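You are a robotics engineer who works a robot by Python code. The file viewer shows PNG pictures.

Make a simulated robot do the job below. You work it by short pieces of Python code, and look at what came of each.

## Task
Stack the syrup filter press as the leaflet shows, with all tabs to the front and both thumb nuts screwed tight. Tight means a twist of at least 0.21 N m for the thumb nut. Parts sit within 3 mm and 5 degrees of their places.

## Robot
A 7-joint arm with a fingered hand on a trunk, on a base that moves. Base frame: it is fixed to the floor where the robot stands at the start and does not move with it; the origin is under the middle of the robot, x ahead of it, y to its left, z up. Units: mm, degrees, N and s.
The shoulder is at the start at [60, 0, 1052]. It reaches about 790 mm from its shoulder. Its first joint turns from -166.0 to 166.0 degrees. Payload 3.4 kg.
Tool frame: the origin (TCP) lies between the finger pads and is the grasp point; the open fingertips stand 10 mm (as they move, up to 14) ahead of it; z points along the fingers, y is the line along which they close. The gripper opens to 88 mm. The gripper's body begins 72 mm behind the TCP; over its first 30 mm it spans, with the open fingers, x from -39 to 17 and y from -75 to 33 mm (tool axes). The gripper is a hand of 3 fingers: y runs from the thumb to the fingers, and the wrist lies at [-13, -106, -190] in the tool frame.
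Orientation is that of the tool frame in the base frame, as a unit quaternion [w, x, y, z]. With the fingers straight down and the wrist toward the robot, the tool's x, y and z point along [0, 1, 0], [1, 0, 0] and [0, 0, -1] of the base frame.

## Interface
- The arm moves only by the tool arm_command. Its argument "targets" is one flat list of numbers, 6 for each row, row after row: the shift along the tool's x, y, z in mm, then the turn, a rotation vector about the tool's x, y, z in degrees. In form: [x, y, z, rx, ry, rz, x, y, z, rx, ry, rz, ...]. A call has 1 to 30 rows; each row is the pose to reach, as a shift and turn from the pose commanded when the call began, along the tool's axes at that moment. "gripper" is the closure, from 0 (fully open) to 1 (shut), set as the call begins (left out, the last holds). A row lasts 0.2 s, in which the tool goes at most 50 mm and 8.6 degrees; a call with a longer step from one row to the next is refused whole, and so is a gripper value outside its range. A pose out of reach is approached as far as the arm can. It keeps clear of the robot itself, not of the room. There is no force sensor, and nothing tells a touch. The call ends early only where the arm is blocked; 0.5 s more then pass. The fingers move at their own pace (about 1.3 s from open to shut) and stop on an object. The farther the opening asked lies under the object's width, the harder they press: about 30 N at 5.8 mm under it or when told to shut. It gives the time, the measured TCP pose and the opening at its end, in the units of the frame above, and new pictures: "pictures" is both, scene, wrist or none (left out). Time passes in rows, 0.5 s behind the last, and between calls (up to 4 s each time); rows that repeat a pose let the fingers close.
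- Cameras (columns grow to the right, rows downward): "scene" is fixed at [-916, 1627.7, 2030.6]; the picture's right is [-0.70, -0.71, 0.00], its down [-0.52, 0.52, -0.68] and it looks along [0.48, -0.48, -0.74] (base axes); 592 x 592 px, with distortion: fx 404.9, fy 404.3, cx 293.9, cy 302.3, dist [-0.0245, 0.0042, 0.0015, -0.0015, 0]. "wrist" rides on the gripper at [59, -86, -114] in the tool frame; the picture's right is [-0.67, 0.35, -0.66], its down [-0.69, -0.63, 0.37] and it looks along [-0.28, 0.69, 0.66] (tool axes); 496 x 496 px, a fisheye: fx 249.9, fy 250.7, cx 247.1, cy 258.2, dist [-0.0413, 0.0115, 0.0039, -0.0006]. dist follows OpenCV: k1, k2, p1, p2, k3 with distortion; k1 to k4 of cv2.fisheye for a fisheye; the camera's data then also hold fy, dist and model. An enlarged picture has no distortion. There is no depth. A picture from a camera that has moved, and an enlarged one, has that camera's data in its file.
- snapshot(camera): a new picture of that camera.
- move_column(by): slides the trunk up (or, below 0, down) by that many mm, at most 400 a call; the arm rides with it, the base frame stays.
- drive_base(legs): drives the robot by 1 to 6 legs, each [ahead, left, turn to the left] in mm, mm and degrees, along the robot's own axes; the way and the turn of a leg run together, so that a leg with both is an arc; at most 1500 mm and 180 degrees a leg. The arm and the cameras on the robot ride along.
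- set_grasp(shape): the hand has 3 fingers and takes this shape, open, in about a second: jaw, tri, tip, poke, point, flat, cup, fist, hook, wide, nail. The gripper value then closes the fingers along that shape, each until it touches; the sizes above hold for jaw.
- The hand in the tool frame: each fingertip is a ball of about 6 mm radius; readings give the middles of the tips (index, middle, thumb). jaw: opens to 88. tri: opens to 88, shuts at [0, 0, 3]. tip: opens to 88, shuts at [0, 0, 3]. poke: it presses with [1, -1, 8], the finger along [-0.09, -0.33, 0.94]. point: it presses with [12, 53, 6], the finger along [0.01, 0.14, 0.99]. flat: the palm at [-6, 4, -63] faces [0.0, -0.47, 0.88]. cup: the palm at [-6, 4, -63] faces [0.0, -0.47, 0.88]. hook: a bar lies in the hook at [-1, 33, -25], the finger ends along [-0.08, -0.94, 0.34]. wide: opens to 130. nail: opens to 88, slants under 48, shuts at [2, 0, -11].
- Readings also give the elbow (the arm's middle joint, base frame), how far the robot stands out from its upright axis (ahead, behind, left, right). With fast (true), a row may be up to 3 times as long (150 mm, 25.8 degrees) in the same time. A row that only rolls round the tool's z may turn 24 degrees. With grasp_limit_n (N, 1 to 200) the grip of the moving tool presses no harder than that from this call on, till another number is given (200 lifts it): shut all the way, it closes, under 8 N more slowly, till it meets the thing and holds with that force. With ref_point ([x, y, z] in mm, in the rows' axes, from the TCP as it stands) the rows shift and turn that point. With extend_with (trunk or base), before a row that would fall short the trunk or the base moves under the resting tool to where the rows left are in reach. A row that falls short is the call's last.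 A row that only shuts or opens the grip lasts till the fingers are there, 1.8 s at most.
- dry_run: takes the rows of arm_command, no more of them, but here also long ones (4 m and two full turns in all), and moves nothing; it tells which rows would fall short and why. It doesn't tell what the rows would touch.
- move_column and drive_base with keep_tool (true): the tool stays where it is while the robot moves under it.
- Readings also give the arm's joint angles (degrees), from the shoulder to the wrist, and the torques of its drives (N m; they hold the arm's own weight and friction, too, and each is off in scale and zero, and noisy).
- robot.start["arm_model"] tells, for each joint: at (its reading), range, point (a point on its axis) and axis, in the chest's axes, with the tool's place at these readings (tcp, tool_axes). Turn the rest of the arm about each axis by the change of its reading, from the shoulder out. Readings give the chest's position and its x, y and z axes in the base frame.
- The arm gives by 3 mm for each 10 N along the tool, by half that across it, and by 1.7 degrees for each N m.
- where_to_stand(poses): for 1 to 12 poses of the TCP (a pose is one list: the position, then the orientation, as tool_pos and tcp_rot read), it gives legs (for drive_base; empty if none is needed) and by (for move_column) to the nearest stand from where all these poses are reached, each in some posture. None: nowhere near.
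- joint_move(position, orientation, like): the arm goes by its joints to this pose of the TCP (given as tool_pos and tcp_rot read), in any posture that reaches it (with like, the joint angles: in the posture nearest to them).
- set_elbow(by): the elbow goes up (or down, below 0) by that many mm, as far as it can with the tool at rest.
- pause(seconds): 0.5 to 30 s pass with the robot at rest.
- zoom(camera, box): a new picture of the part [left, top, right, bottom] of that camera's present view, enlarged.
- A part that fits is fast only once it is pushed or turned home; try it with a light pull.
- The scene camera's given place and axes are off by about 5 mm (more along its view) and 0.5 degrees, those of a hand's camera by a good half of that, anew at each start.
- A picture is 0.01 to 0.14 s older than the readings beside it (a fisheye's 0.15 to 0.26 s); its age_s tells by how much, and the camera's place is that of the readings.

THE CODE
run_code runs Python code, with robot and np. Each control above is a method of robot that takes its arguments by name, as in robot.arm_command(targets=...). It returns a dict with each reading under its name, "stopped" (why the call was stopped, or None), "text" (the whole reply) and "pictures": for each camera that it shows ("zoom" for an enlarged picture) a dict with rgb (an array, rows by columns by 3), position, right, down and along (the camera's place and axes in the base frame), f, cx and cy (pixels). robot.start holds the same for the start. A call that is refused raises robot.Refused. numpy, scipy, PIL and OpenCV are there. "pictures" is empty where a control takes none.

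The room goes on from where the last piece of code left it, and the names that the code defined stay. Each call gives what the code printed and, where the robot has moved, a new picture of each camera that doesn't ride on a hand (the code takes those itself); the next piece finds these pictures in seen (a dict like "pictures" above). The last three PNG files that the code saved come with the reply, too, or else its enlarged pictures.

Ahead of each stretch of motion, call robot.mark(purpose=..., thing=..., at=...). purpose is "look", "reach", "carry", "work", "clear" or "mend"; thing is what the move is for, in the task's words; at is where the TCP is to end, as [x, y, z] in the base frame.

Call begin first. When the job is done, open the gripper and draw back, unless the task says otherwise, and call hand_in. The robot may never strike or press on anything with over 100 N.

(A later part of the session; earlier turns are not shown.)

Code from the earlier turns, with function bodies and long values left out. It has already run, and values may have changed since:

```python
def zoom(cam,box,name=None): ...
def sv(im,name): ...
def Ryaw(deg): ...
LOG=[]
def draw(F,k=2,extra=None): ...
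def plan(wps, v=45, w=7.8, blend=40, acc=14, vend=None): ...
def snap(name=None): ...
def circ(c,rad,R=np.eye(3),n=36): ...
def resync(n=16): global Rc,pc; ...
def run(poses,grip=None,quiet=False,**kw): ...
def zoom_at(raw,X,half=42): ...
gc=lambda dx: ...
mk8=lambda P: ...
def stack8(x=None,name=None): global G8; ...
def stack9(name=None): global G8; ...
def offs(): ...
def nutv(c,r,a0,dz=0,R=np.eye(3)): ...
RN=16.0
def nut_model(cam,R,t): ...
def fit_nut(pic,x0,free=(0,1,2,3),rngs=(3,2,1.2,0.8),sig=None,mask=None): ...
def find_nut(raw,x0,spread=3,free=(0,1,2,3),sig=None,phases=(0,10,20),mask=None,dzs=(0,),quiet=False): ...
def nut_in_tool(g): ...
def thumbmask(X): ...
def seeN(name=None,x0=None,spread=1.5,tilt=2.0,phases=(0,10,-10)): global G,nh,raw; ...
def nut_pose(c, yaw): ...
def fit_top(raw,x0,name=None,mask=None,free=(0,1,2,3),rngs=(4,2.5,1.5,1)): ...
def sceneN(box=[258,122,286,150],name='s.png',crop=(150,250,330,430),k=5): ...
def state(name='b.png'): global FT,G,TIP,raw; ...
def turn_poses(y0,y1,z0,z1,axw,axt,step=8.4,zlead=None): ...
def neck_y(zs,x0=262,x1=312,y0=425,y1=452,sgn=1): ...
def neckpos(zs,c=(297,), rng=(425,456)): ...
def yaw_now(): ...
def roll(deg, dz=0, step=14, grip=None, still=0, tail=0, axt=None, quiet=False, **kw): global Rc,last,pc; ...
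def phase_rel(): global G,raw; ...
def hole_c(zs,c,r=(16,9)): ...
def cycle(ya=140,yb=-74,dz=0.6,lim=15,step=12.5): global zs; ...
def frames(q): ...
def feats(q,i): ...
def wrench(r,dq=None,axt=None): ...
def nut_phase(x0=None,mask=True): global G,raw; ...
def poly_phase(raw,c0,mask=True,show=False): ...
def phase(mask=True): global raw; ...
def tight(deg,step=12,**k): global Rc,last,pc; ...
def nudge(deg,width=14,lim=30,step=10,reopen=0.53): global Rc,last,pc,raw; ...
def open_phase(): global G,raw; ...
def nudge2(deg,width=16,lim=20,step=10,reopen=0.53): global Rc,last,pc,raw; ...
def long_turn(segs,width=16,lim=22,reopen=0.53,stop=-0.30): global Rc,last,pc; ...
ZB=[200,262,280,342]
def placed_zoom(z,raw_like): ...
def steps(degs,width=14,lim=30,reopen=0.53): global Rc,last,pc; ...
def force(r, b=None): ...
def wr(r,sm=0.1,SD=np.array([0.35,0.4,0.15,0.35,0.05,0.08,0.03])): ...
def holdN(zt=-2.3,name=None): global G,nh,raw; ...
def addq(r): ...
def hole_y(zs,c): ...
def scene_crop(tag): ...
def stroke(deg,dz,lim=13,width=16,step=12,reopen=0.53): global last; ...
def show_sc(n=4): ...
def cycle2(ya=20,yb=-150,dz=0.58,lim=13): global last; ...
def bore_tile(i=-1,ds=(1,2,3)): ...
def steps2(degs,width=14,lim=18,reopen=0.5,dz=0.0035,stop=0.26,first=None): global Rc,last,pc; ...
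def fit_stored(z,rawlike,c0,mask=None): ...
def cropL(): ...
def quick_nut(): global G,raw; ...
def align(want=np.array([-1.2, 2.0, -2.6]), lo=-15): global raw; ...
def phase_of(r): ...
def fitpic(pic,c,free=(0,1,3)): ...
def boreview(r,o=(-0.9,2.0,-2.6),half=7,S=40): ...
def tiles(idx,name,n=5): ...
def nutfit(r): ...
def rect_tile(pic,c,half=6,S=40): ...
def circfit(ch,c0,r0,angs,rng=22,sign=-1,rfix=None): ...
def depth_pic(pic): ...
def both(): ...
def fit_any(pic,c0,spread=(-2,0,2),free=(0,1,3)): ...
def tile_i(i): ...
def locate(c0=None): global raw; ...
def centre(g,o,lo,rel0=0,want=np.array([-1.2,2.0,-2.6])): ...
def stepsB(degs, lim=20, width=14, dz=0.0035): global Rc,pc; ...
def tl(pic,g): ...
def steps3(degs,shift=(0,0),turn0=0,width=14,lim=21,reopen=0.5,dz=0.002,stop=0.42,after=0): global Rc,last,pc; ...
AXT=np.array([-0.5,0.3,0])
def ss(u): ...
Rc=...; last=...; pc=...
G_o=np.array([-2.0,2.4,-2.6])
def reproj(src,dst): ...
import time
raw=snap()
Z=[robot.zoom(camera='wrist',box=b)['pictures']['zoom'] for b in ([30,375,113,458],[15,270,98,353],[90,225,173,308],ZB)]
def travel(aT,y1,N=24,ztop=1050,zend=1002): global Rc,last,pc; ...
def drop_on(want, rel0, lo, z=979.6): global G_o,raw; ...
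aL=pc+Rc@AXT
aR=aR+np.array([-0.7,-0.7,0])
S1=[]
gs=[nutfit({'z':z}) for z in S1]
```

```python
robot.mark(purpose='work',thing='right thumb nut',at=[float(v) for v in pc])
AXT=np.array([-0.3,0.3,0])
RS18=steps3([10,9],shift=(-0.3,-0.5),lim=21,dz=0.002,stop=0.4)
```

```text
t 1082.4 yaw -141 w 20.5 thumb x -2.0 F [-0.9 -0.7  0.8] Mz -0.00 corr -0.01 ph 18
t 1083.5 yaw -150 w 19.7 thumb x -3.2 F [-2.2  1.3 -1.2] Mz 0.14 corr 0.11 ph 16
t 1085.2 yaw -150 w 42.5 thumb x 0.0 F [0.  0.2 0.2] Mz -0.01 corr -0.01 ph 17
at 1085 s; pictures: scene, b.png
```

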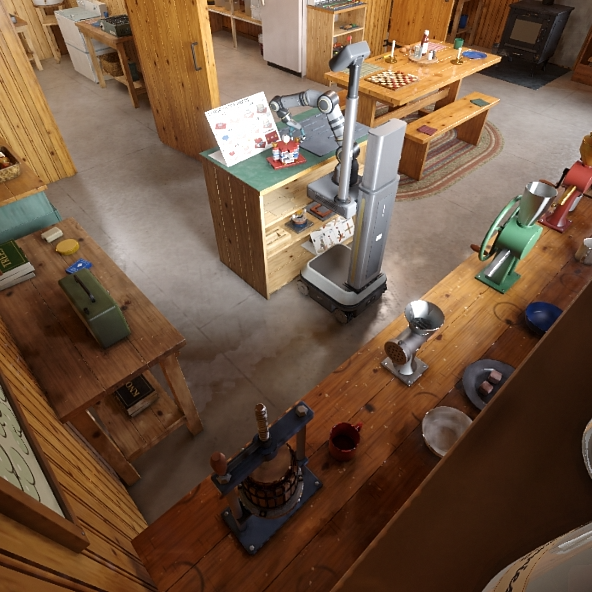

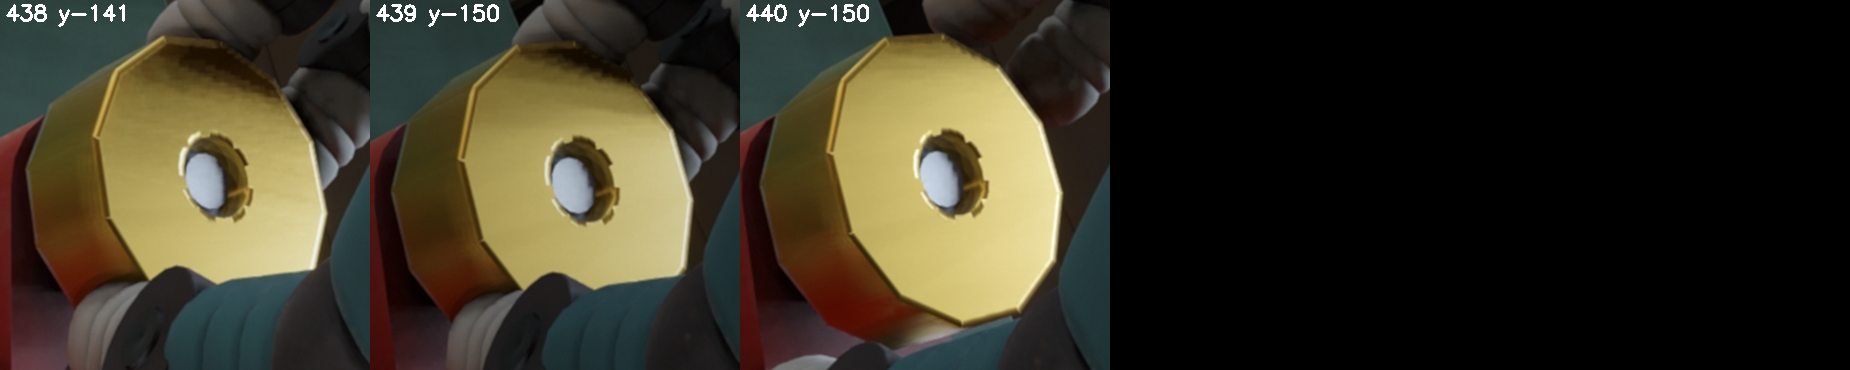

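```python
robot.mark(purpose='mend',thing='right thumb nut',at=[float(v) for v in pc])
RS19=stepsB([-11,-11,-11,-11,-11,-15,-15,-15,-15,-15],lim=19,dz=0.002)
r=robot.arm_command(targets=[0.]*6,gripper=0.5); LOG.append(r); r['z']=robot.zoom(camera='wrist',box=ZB)['pictures']['zoom']
tiles(range(len(LOG)-len(RS19)-1,len(LOG)),'b.png')
print([round(nutfit(x)['x'][3]%30) for x in RS19+[r]])
```

```text
t 1087.4 yaw -139 w 21.7 [[4.0, 18.5, 2.8], [-9.2, 14.9, 2.6], [2.1, -17.3, 1.6]] F [ 2.5  0.2 -1.6] Mz -0.06
t 1088.1 yaw -128 w 21.7 [[4.0, 18.5, 2.8], [-9.2, 14.9, 2.6], [1.2, -17.9, 2.5]] F [ 2.8  0.3 -3.4] Mz -0.09
t 1088.9 yaw -117 w 21.6 [[4.0, 18.5, 2.8], [-9.2, 14.9, 2.6], [-0.1, -17.7, 1.8]] F [ 3.1 -1.1 -1.7] Mz -0.10
t 1090.2 yaw -106 w 21.7 [[5.4, 18.0, 2.6], [-8.7, 15.9, 3.1], [-2.2, -17.8, 1.5]] F [-0.8 -1.9 -4.8] Mz 0.02
t 1090.8 yaw -95 w 21.6 [[5.4, 18.0, 2.6], [-10.1, 15.2, 2.7], [-2.2, -17.8, 1.5]] F [-0.2 -2.3 -4.7] Mz -0.07
t 1091.7 yaw -80 w 21.6 [[5.4, 18.0, 2.6], [-10.1, 15.2, 2.7], [-1.4, -16.5, 2.3]] F [ 0.6 -2.6 -4.4] Mz -0.07
t 1092.6 yaw -65 w 21.7 [[5.4, 18.0, 2.6], [-10.1, 15.2, 2.7], [-1.4, -16.5, 2.3]] F [ 0.2 -3.8 -4.1] Mz -0.08
t 1093.5 yaw -50 w 21.7 [[4.9, 18.4, 2.9], [-10.1, 15.2, 2.7], [-1.3, -17.1, 2.0]] F [ 1.  -2.3 -4.2] Mz -0.07
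t 1094.4 yaw -35 w 21.6 [[5.6, 17.2, 4.0], [-10.1, 15.2, 2.7], [-1.3, -17.1, 2.0]] F [ 3.6  0.5 -3.9] Mz -0.04
t 1095.2 yaw -20 w 21.6 [[5.6, 17.2, 4.0], [-10.1, 15.2, 2.7], [-3.0, -17.2, 1.9]] F [ 4.4  0.4 -3.4] Mz -0.10
[19, 2, 15, 2, 11, 1, 11, 26, 10, 26, 25]
at 1097 s; pictures: scene, b.png
```

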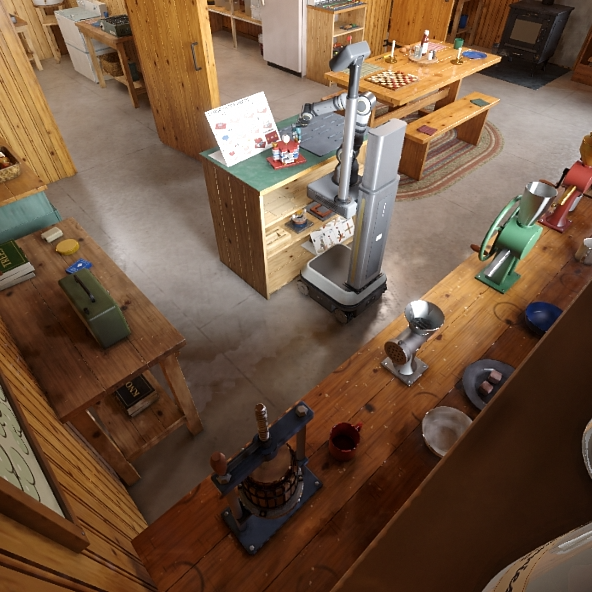

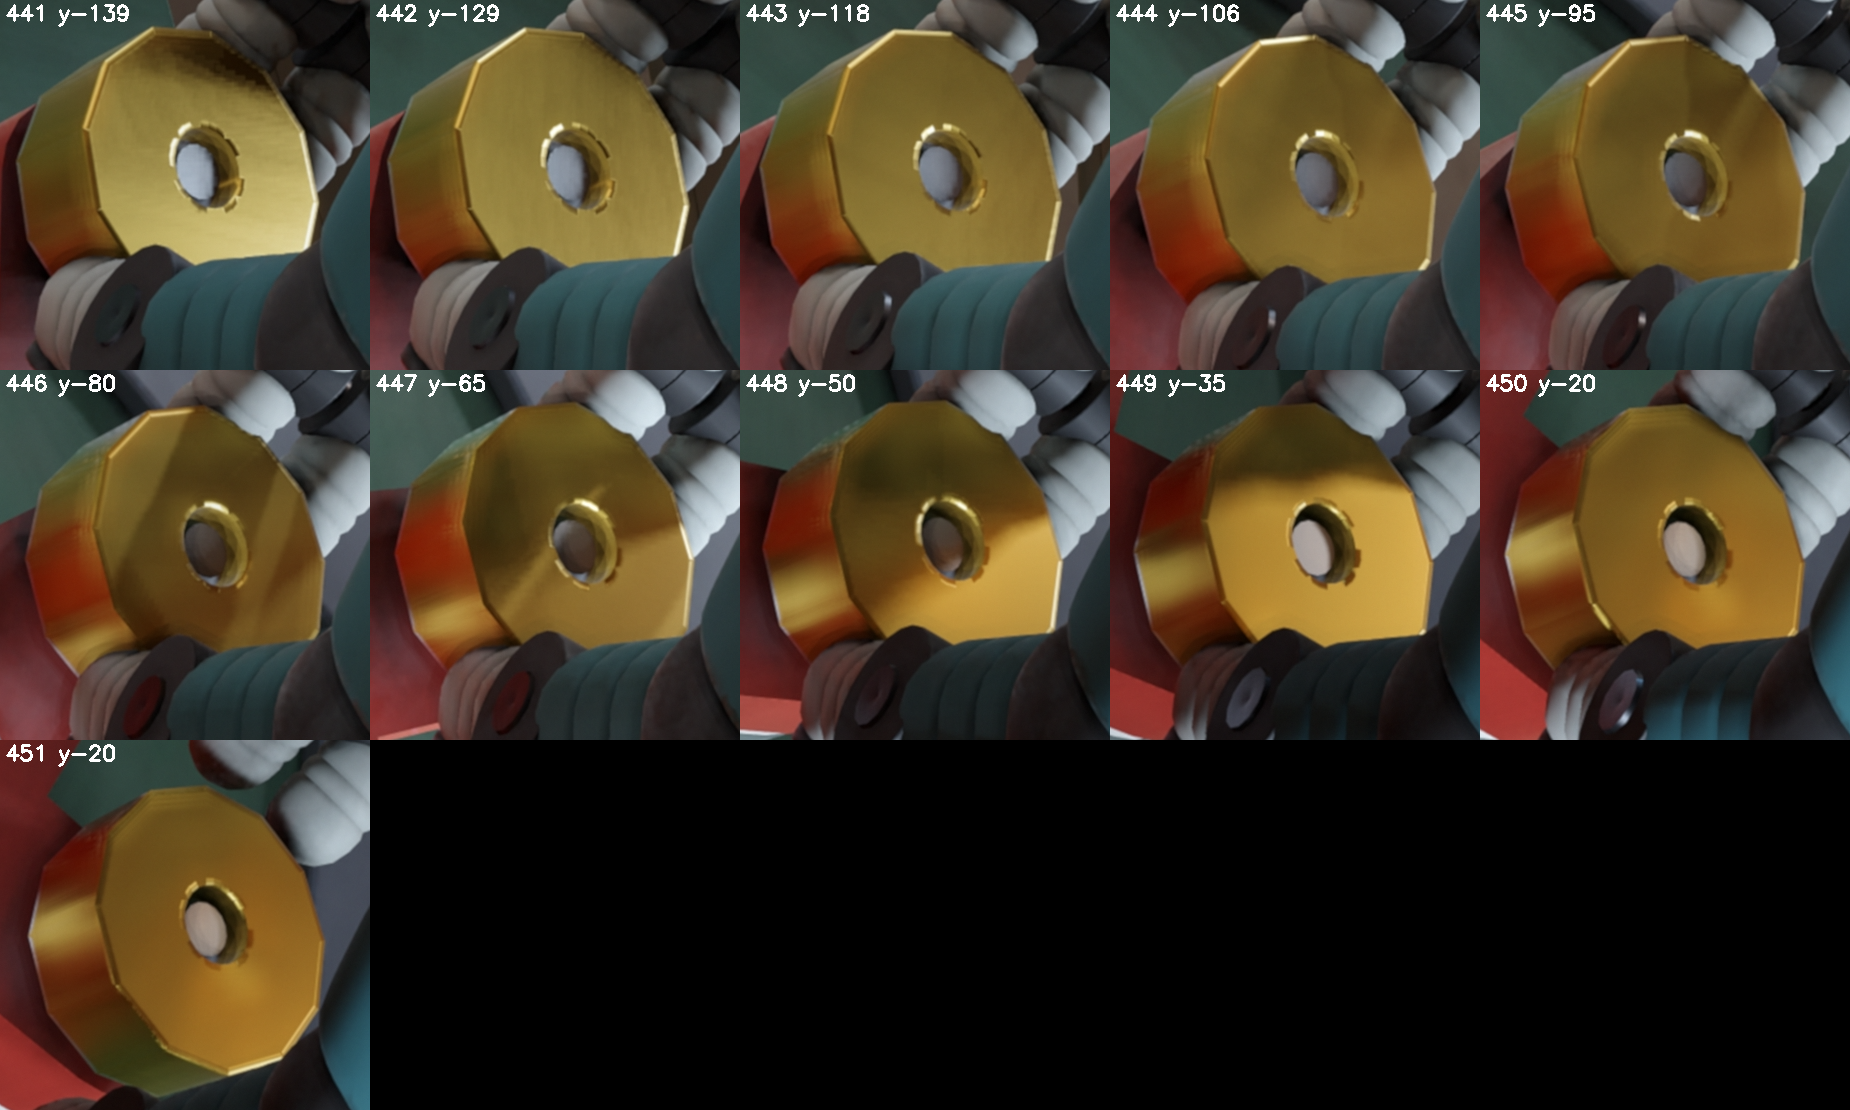

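```python
robot.mark(purpose='work',thing='right thumb nut',at=[float(v) for v in pc])
a=pc+Rc@(AXT+[0.8,0,0]); run(turn_poses(yaw_now(),20,pc[2],979.5,a,AXT,step=14),quiet=True)
G_o=np.array([-0.5,2.0,-2.6]); g,o=locate(); sv(draw(g,1),'c.png')
AXT=np.array([-0.2,0.3,0]); sh=np.clip((o-np.array([-0.4,1.9,0]))[:2],-2,2); print(sh)
RS20=steps3([33,33,33,16,11,9,9,9,9,8],shift=sh,lim=22,dz=0.003,stop=0.38)
```

```text
yaw 20.0 phase 28.6 rel 8.6 [-2.   1.7 -2.6] 28
[-1.57 -0.16]
t 1100.0 yaw -13 w 20.5 thumb x -0.3 F [ 0.6 -0.  -0.3] Mz 0.01 corr 0.02 ph 2
t 1101.2 yaw -46 w 20.5 thumb x -0.3 F [2.4 0.3 0.4] Mz 0.08 corr 0.11 ph 24
t 1102.3 yaw -79 w 20.2 thumb x -2.2 F [ 0.  -0.2  0.8] Mz 0.12 corr 0.12 ph 29
t 1103.4 yaw -95 w 20.4 thumb x -2.2 F [ 1.1 -0.2  1.3] Mz 0.15 corr 0.16 ph 6
t 1104.2 yaw -106 w 20.4 thumb x -1.1 F [2.5 0.6 1.1] Mz 0.19 corr 0.22 ph 3
t 1104.9 yaw -115 w 20.4 thumb x -1.1 F [2.9 0.5 3.2] Mz 0.17 corr 0.20 ph 16
t 1105.7 yaw -124 w 20.8 thumb x -1.1 F [ 2.8 -0.3  1.5] Mz 0.19 corr 0.22 ph 9
t 1106.6 yaw -133 w 20.3 thumb x -0.1 F [ 2.9 -1.2  0.9] Mz 0.21 corr 0.24 ph 5
t 1107.2 yaw -142 w 20.5 thumb x -0.1 F [ 2.3 -1.3  0.7] Mz 0.23 corr 0.26 ph 23
t 1108.1 yaw -150 w 20.2 thumb x -0.9 F [ 0.8 -1.4 -1.9] Mz 0.29 corr 0.30 ph 13
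t 1109.4 yaw -150 w 43.9 thumb x -0.6 F [0.1 0.2 0.5] Mz -0.02 corr -0.02 ph 24
at 1110 s; pictures: scene, c.png, b.png
```

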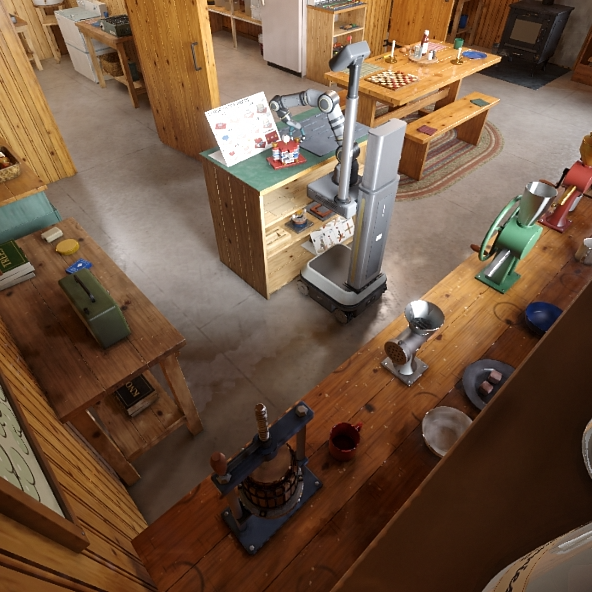

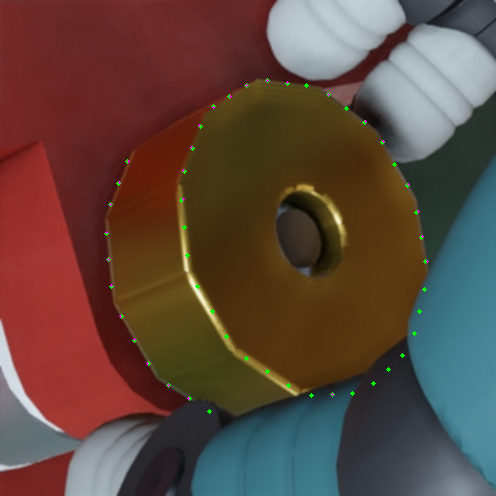

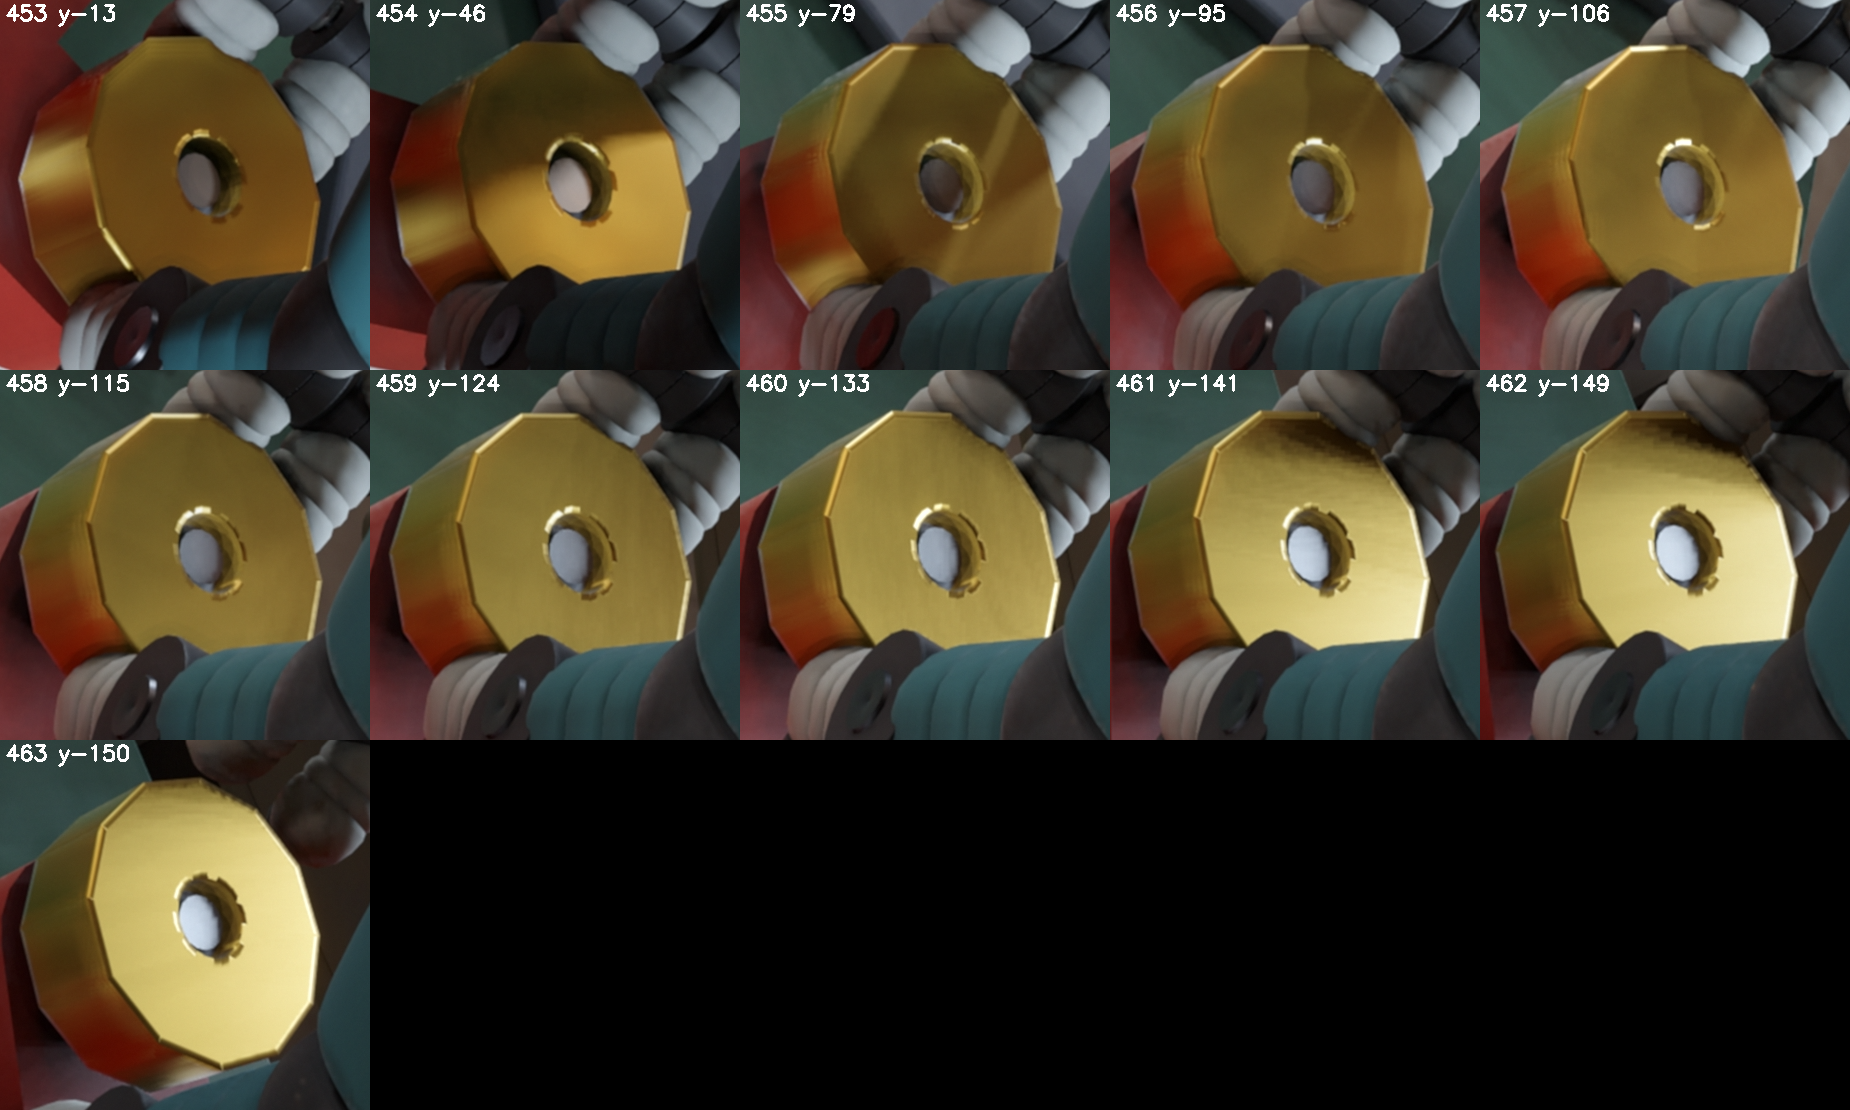

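```python
robot.mark(purpose='mend',thing='right thumb nut',at=[float(v) for v in pc])
RS21=stepsB([-12,-12,-12,-66,-66],lim=20,dz=0.002)
r=robot.arm_command(targets=[0.]*6,gripper=0.5); LOG.append(r); r['z']=robot.zoom(camera='wrist',box=ZB)['pictures']['zoom']
tiles(range(len(LOG)-len(RS21)-1,len(LOG)),'b.png',6)
if len(RS21)==5:
    aR=pc+Rc@AXT; AXT=np.array([-0.5,0.3,0]); aL=aL+np.array([-0.5,-0.5,0])
    robot.mark(purpose='reach',thing='left thumb nut',at=[float(aL[0]),float(aL[1]),980.])
    if travel(aL,138,N=17):
        res=drop_on(np.array([-1.0,2.0]),29,-26,z=979.8)
        if res: g,o=res; sv(np.hstack([draw(g,1)[:480,:480],tl(g['pic'],g)]),'a.png')
```

```text
t 1111.4 yaw -138 w 23.1 [[3.6, 18.0, 3.9], [-9.6, 16.2, 1.8], [3.9, -18.4, 1.5]] F [0.7 0.9 0. ] Mz -0.17
t 1112.5 yaw -126 w 22.6 [[4.8, 19.7, 2.3], [-8.6, 15.3, 2.6], [0.7, -18.3, 1.9]] F [ 4.1 -1.1 -1. ] Mz -0.16
t 1113.2 yaw -114 w 22.6 [[4.8, 19.7, 2.3], [-10.1, 15.0, 1.6], [0.7, -17.0, 1.8]] F [ 3.9 -0.7 -0.3] Mz -0.22
t 1115.2 yaw -48 w 22.0 [[5.9, 18.1, 3.7], [-9.1, 16.9, 3.3], [-4.3, -18.8, 2.4]] F [3.3 0.1 0.1] Mz -0.09
t 1117.0 yaw 18 w 20.1 [[4.5, 18.8, 3.5], [-10.2, 15.4, 3.2], [-1.4, -17.0, 2.3]] F [ 4.7 -1.  -0.5] Mz -0.03
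t 1122.2 [ 1.28 -0.12  2.4 ]
[693.4 222.  980.1  14.3] 33 [-3.   1.7 21.9]
  yaw 135.3 phase 15.8 rel 0.6 [ 1.1  1.4 -2.6] 47
at 1123 s; pictures: scene, c.png, a.png
```

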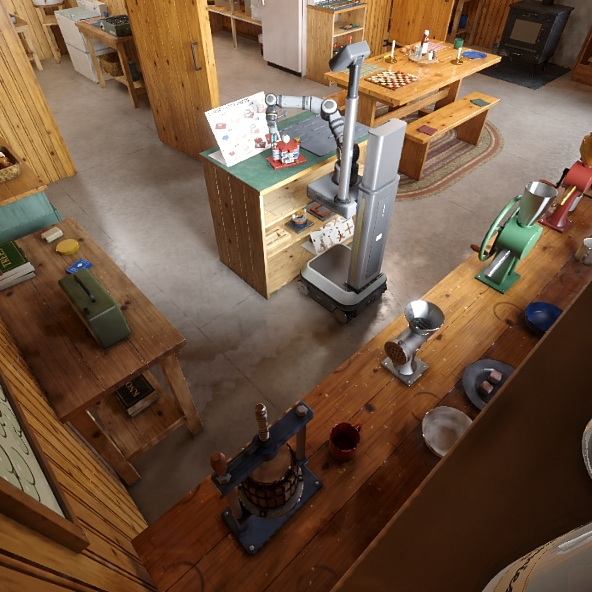

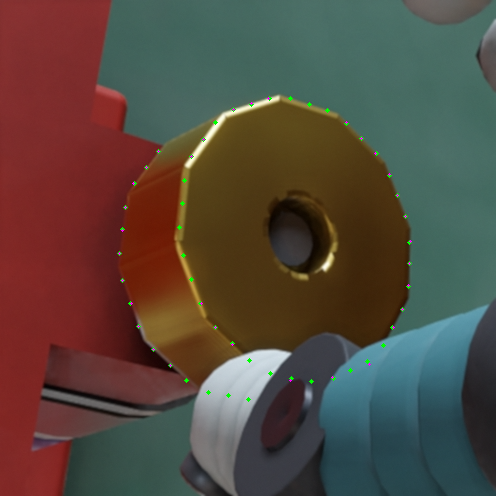

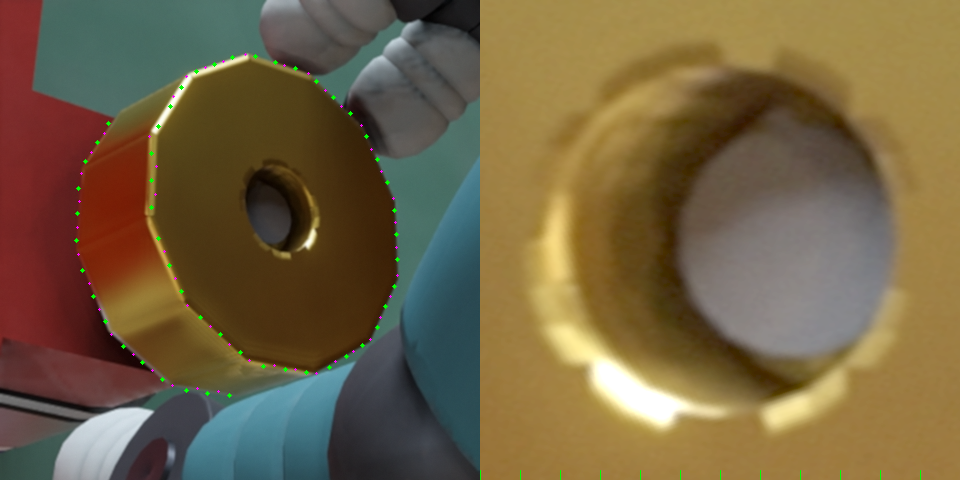

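```python
raw=snap(); sv(np.asarray(raw['rgb']),'b.png')
Z=[robot.zoom(camera='wrist',box=b)['pictures']['zoom'] for b in ([150,290,233,373],[150,350,233,433],[120,230,203,313])]
sv(np.clip((np.hstack([np.asarray(z['rgb']) for z in Z])/255.)**0.7*255,0,255).astype(np.uint8),'a.png')
z=zoom('scene',[266,130,306,170],'s.png')
```

```text
at 1123 s; pictures: b.png, a.png, s.png
```

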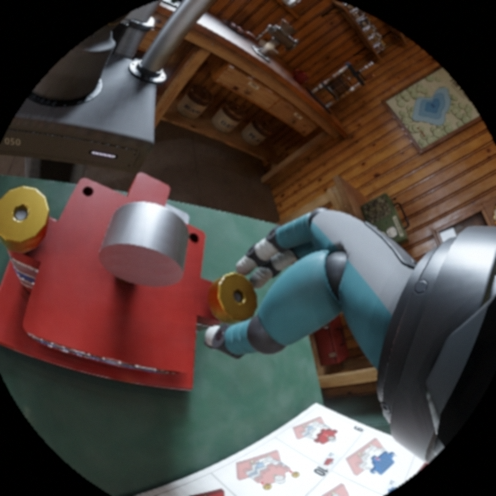

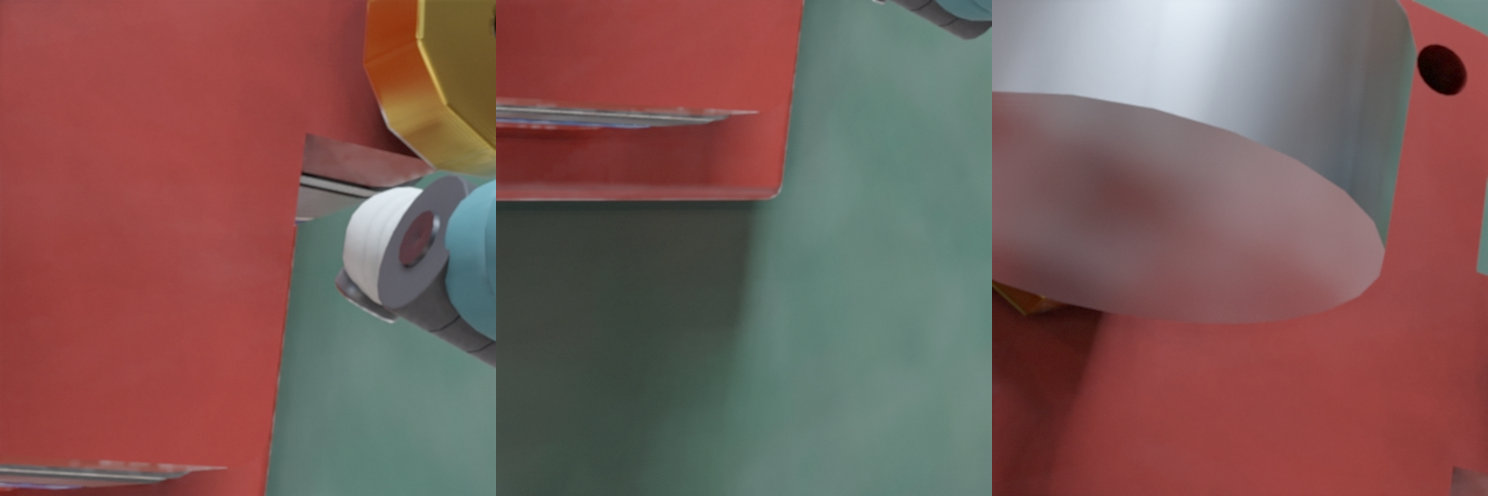

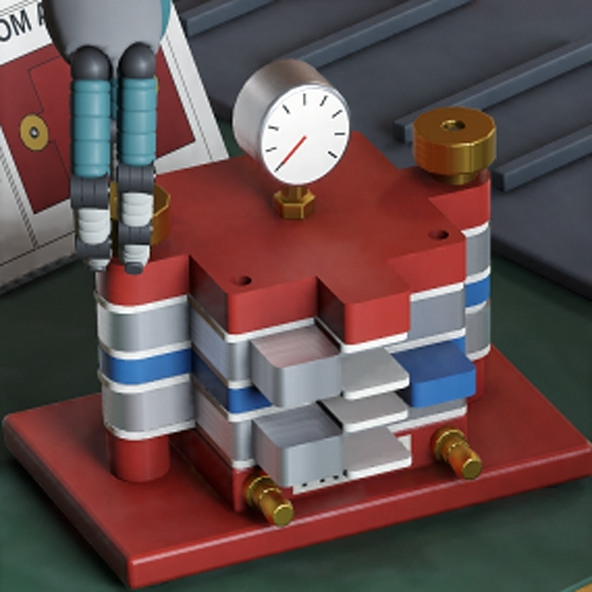

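```python
robot.mark(purpose='work',thing='left thumb nut',at=[float(v) for v in pc])
RS22=steps3([11,11,11,9,9,9,9,9],shift=(1.4,-0.4),lim=20,dz=0.003,stop=0.25)
```

```text
twist reached
t 1124.5 yaw 124 w 23.4 thumb x 0.3 F [-1.8 -0.9 -1. ] Mz 0.10 corr 0.07 ph 13
t 1125.3 yaw 113 w 21.3 thumb x 0.3 F [-1.  -2.2 -2.5] Mz 0.08 corr 0.07 ph 3
t 1126.1 yaw 102 w 20.0 thumb x 0.3 F [-0.1 -1.5 -3.4] Mz 0.09 corr 0.09 ph 24
t 1126.8 yaw 93 w 19.9 thumb x 0.3 F [-0.7 -2.5 -3.3] Mz 0.07 corr 0.07 ph 2
t 1127.5 yaw 84 w 20.6 thumb x -1.9 F [-3.3 -3.1 -7. ] Mz 0.21 corr 0.17 ph 12
t 1128.2 yaw 75 w 20.7 thumb x -5.4 F [-5.9 -1.2 -6.5] Mz 0.28 corr 0.21 ph 11
t 1128.9 yaw 66 w 20.6 thumb x -3.8 F [-7.9 -0.6 -6.6] Mz 0.52 corr 0.43 ph 13
t 1130.4 yaw 66 w 44.2 thumb x 0.0 F [ 0.1 -0.3 -0.3] Mz 0.00 corr 0.00 ph 14
at 1130 s; pictures: scene, b.png
```

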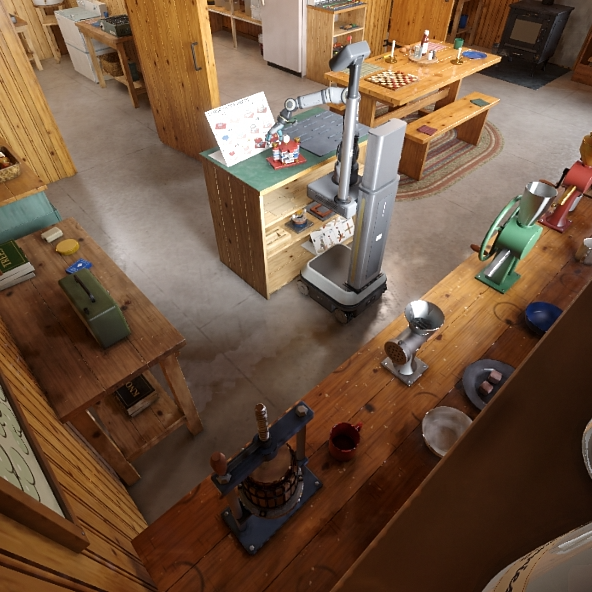

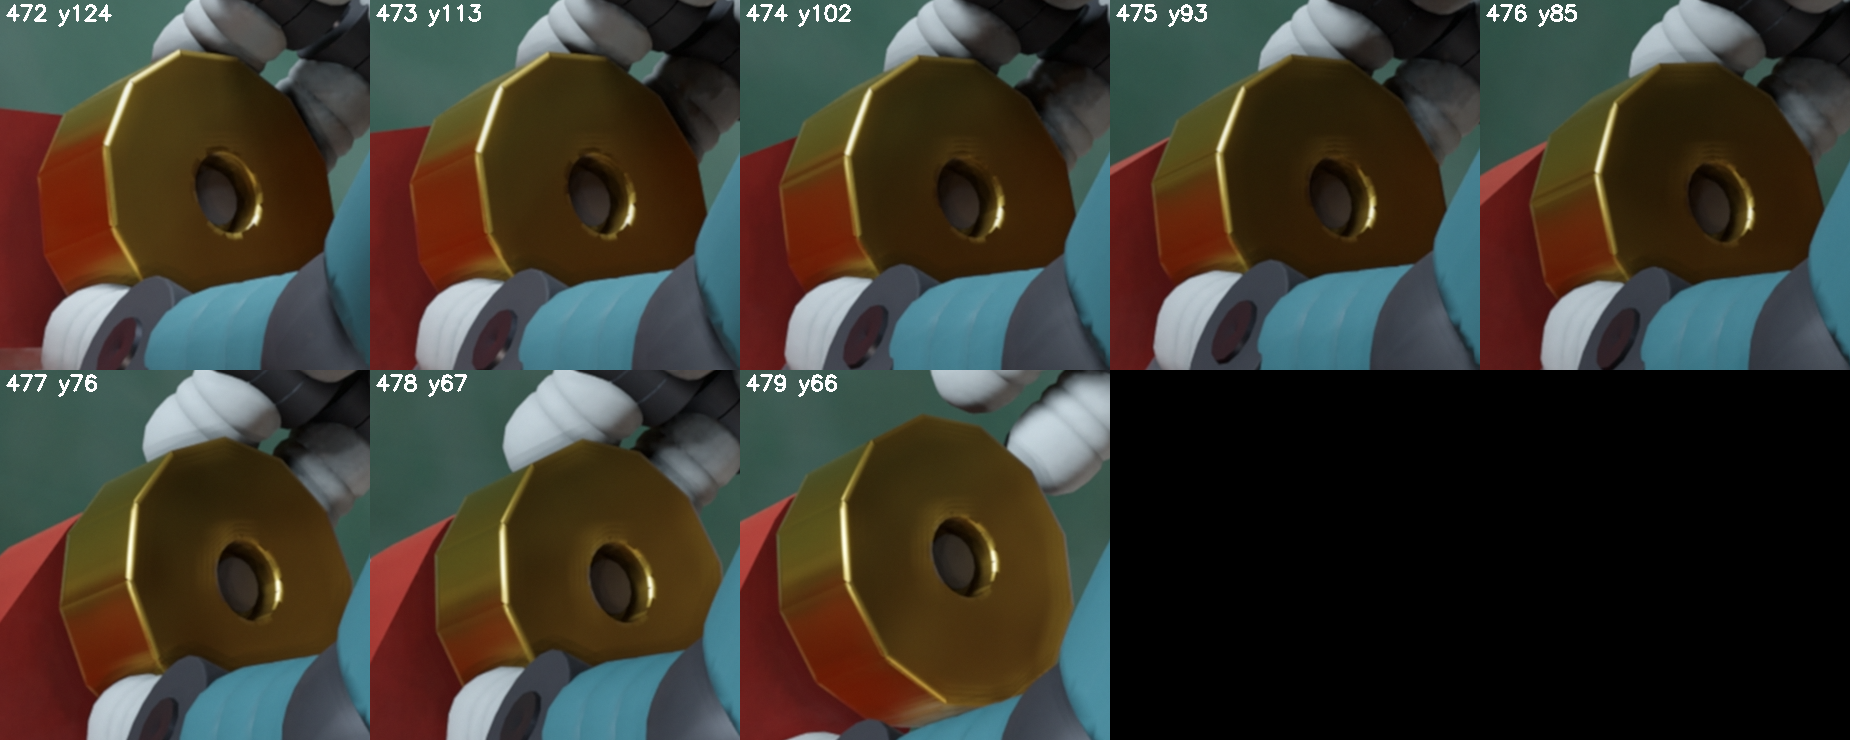

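```python
print(pc,yaw_now(),AXT)
for i in (177,178,179,180,181,182,255,256,257,258,259,260): print(i,LOG[i]['clock'],LOG[i]['tool_pos'],LOG[i]['grip_width'],LOG[i]['fingertips'])
```

```text
[692.95 219.12 979.59] 66.25744816369831 [-0.5  0.3  0. ]
177 354.0 [712.1, 217.9, 989.6] 23.7 [[5.8, 16.7, 3.1], [-8.6, 17.2, 3.2], [-0.7, -17.9, 1.8]]
178 354.7 [713.3, 217.9, 986.3] 23.1 [[5.8, 16.7, 3.1], [-8.6, 17.2, 3.2], [-0.7, -17.9, 1.8]]
179 357.6 [715.1, 222.0, 986.2] 23.1 [[5.8, 16.7, 3.1], [-8.7, 18.0, 3.4], [-0.7, -17.9, 1.8]]
180 360.9 [719.8, 221.2, 985.0] 23.2 [[5.8, 16.7, 3.1], [-8.0, 17.9, 3.3], [-0.7, -17.9, 1.8]]
181 365.6 [714.3, 216.8, 984.6] 44.5 [[5.3, 27.8, 2.2], [-10.5, 27.7, 2.7], [-0.2, -29.4, 1.7]]
182 371.0 [717.7, 220.7, 982.1] 23.1 [[4.6, 18.5, 3.0], [-9.7, 17.0, 3.9], [0.7, -18.7, 2.3]]
255 577.2 [649.1, 101.8, 991.7] 18.5 [[4.8, 12.6, 3.1], [-9.7, 16.1, 2.5], [1.2, -15.1, 2.2]]
256 580.3 [648.0, 102.2, 991.1] 41.2 [[6.1, 26.1, 3.2], [-9.4, 26.8, 3.2], [1.0, -28.5, 1.9]]
257 582.9 [647.1, 98.7, 986.4] 41.5 [[6.1, 26.1, 3.2], [-9.4, 26.8, 3.2], [1.0, -28.5, 1.9]]
258 583.5 [647.7, 99.0, 985.3] 41.5 [[6.1, 26.1, 3.2], [-9.4, 26.8, 3.2], [1.0, -28.5, 1.9]]
259 587.8 [650.0, 96.2, 985.3] 24.3 [[6.1, 16.8, 3.1], [-9.2, 18.3, 2.7], [0.0, -18.0, 2.2]]
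260 589.6 [650.7, 96.8, 983.7] 41.4 [[5.0, 27.2, 3.5], [-9.5, 27.0, 3.7], [-1.4, -27.0, 2.1]]
at 1130 s; pictures: none, as the robot has not moved
```

```python
TOT=0
def ustroke(ya,yb,lim=14,pitch=0.00347,back=True):
    global last,TOT
    if back: roll(yaw_now()-ya,0,step=18,grip=0.5,still=1 if last['grip_width']<33 else 0,quiet=True)
    deg=yaw_now()-yb
    r=roll(deg,pitch*deg,step=13,grip=1-16/88,still=1,grasp_limit_n=lim,quiet=True); addq(r); x=wr(r,0.03)[0]; TOT+=deg
    r['z']=robot.zoom(camera='wrist',box=ZB)['pictures']['zoom']
    print('t',r['clock'],'z %.1f'%pc[2],'w',r['grip_width'],r['fingertips'],'F',x[:3].round(1),'Mz %.2f'%x[5],'total',round(TOT))
    return r['grip_width']>15.5 and np.hypot(*x[:2])<9 and not r['stopped'] and 'out of reach' not in r['text']
robot.mark(purpose='mend',thing='left thumb nut',at=[float(v) for v in pc+[0,0,1]])
ok=ustroke(None,140,back=False); idx=[len(LOG)-1]
for k in range(2):
    if not ok: break
    ok=ustroke(-58,140); idx.append(len(LOG)-1)
tiles(idx,'b.png',4)
```

```text
t 1133.3 z 979.8 w 25.2 [[5.4, 17.9, 2.9], [-9.5, 17.6, 3.2], [-0.3, -17.8, 1.9]] F [1.8 3.1 0.9] Mz -0.07 total -74
t 1142.4 z 980.5 w 22.6 [[6.1, 18.3, 2.6], [-10.6, 17.3, 3.6], [0.1, -18.1, 3.1]] F [-0.8  2.3  2.3] Mz -0.03 total -272
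t 1151.9 z 981.2 w 23.8 [[5.2, 18.2, 2.9], [-9.4, 17.0, 3.2], [0.7, -18.1, 1.0]] F [ 3.6  1.9 -1. ] Mz 0.02 total -470
at 1152 s; pictures: scene, b.png
```

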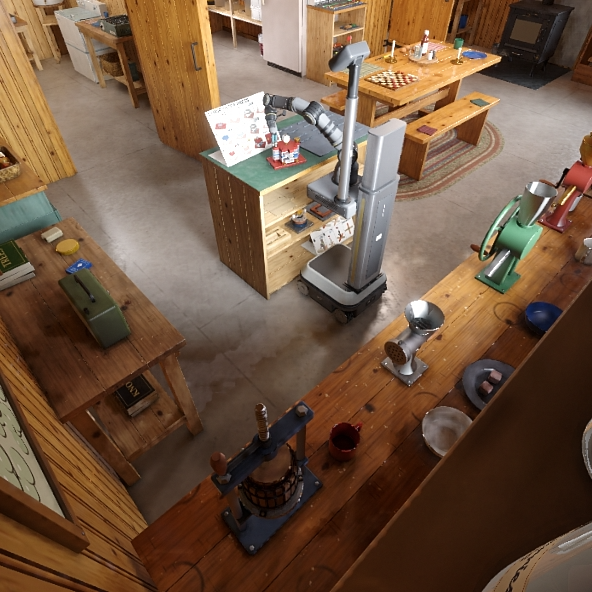

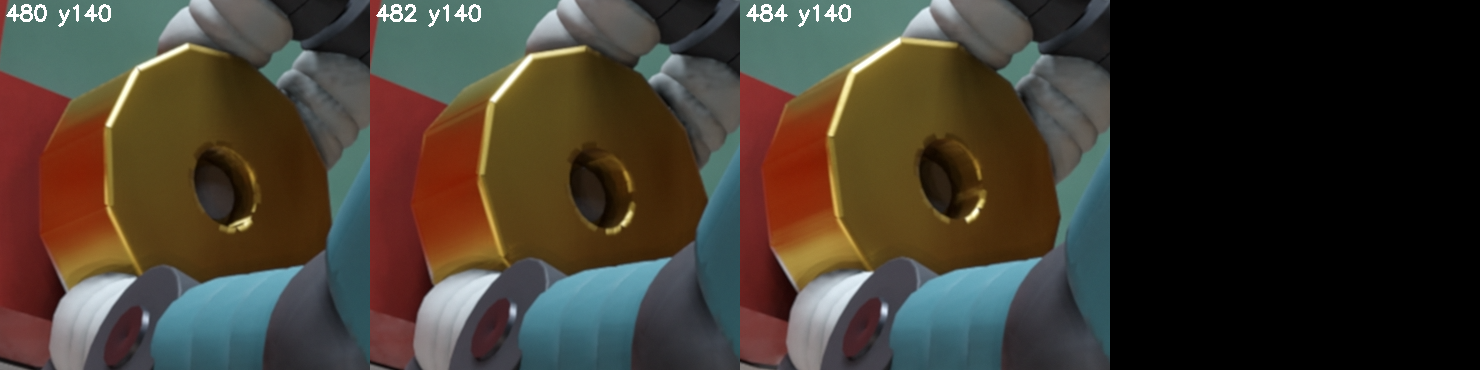

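```python
robot.mark(purpose='mend',thing='left thumb nut',at=[float(v) for v in pc+[0,0,3.4]])
idx=[]
for k in range(5):
    if not ok: break
    ok=ustroke(-58,140); idx.append(len(LOG)-1)
tiles(idx,'b.png',5)
z=zoom('scene',[266,130,306,170],'s.png')
```

```text
t 1161.4 z 981.9 w 24.0 [[6.4, 17.3, 3.3], [-10.1, 15.4, 2.9], [1.0, -18.1, 2.4]] F [ 3.4  4.2 -1.1] Mz -0.01 total -668
t 1170.7 z 982.6 w 26.1 [[5.1, 17.6, 3.3], [-8.6, 18.4, 2.0], [-0.2, -17.8, 1.9]] F [-1.4  0.8 -4. ] Mz -0.07 total -866
t 1180.0 z 983.3 w 24.5 [[4.5, 18.3, 3.1], [-8.7, 15.8, 3.6], [1.1, -19.8, 2.0]] F [4.  3.3 0.7] Mz -0.07 total -1064
t 1189.2 z 984.0 w 23.4 [[5.1, 18.1, 3.3], [-9.9, 17.2, 3.4], [-0.9, -19.3, 2.9]] F [ 2.9  3.3 -1.5] Mz -0.10 total -1262
t 1198.7 z 984.7 w 24.2 [[4.4, 16.9, 3.5], [-8.5, 18.6, 2.8], [-1.5, -17.5, 1.8]] F [-1.4  0.1  1.9] Mz 0.05 total -1460
at 1199 s; pictures: scene, b.png, s.png
```

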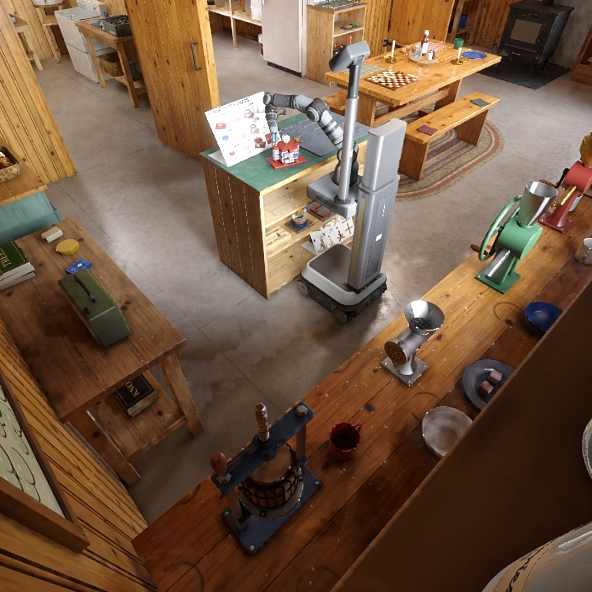

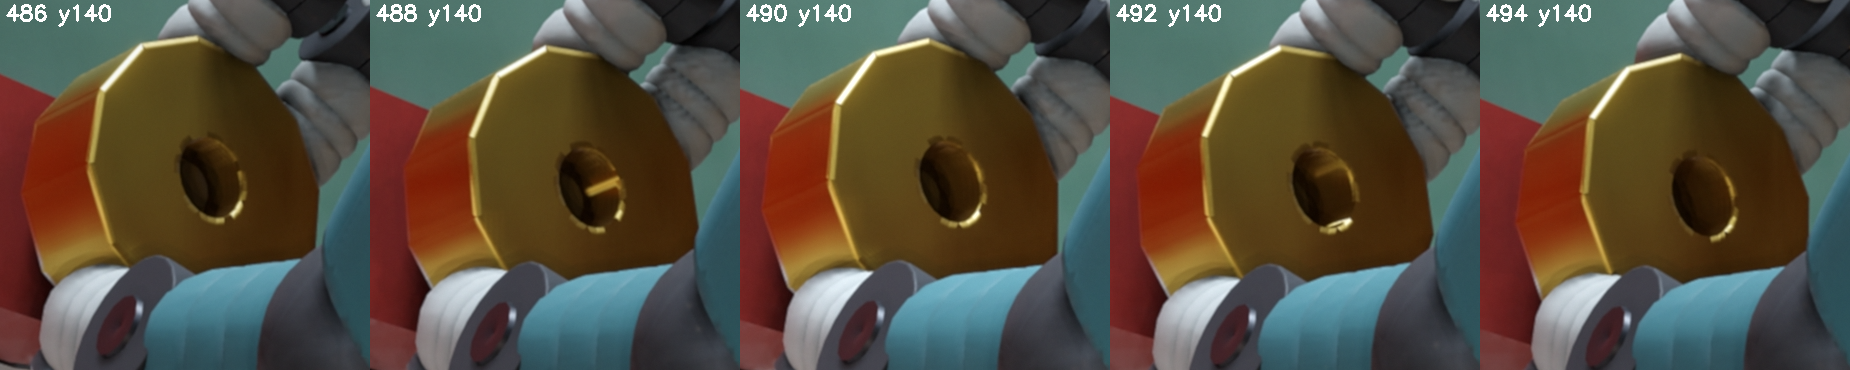

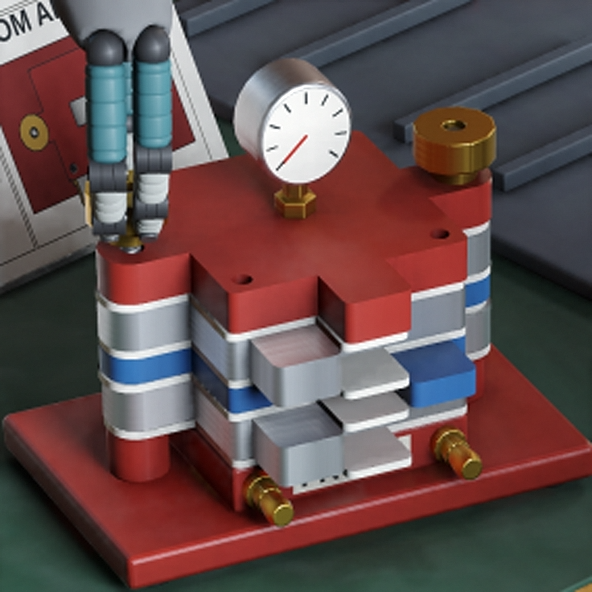

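```python
def lift(dz,rows=2,**kw):
    global pc,last
    r=robot.arm_command(targets=[float(v) for k in range(rows) for v in (0,0,-dz*(k+1)/rows,0,0,0)],**kw); LOG.append(r); last=r; addq(r); pc=pc+[0,0,dz]
    r['z']=robot.zoom(camera='wrist',box=ZB)['pictures']['zoom']; x=wr(r,0.03)[0]
    print('t',r['clock'],'cmd z %.1f'%pc[2],r['tool_pos'],'w',r['grip_width'],'F',x[:3].round(1)); return x
robot.mark(purpose='mend',thing='left thumb nut',at=[float(v) for v in pc+[0,0,3]])
x=lift(3)
tiles([len(LOG)-2,len(LOG)-1],'b.png',2)
z=zoom('scene',[266,130,306,170],'s.png')
```

```text
t 1199.5 cmd z 987.7 [694.6, 217.0, 989.4] w 24.1 F [-1.2 -0.5 -1.7]
at 1200 s; pictures: scene, b.png, s.png
```

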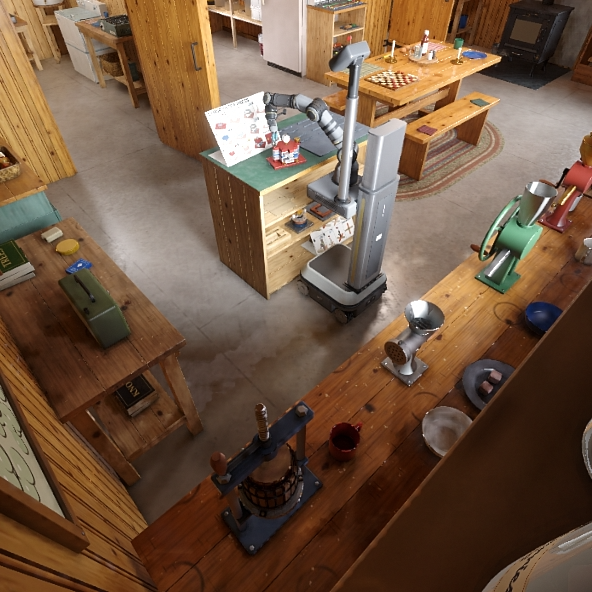

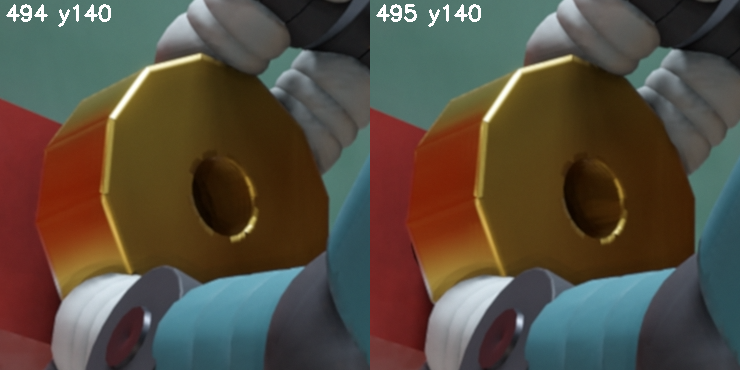

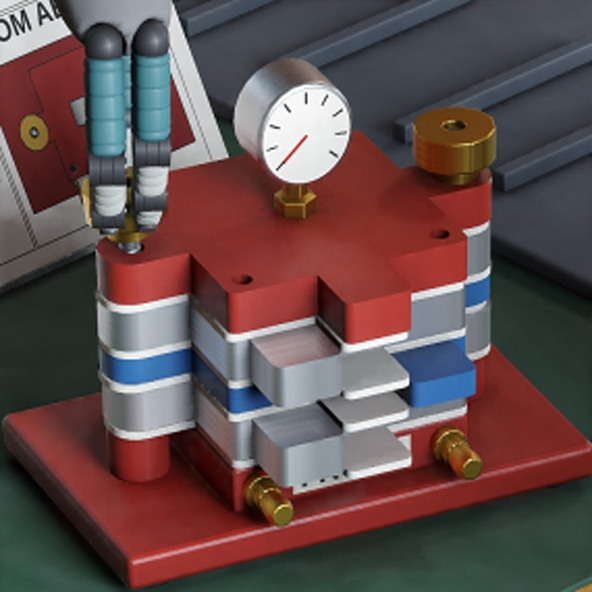

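```python
robot.mark(purpose='work',thing='left thumb nut',at=[float(v) for v in pc-[0,0,4.5]])
x=lift(-3.2); TOT=0; idx=[len(LOG)-1]
def fstroke(ya,yb,lim=14,pitch=0.00347,back=True): return ustroke(ya,yb,lim,pitch,back)
ok=fstroke(None,-58,back=False); idx.append(len(LOG)-1)
if ok: ok=fstroke(140,-58); idx.append(len(LOG)-1)
if ok: ok=fstroke(140,-58); idx.append(len(LOG)-1)
tiles(idx,'b.png',4)
```

```text
t 1200.3 cmd z 984.5 [694.6, 217.9, 987.2] w 21.1 F [-2.   0.3  2.6]
t 1204.5 z 983.8 w 21.3 [[5.3, 16.7, 2.9], [-10.9, 17.3, 2.5], [0.9, -16.0, 1.7]] F [-5.8 -1.4  1.9] Mz 0.07 total 198
t 1214.0 z 983.1 w 26.6 [[5.1, 19.6, 2.9], [-9.2, 17.9, 1.0], [0.7, -17.6, 1.5]] F [-2.3 -1.4 -2.3] Mz 0.09 total 396
t 1223.3 z 982.4 w 23.9 [[5.0, 17.3, 2.8], [-8.8, 17.7, 2.5], [0.7, -17.8, 1.9]] F [-7.  -0.3 -1.4] Mz 0.09 total 594
at 1223 s; pictures: scene, b.png
```

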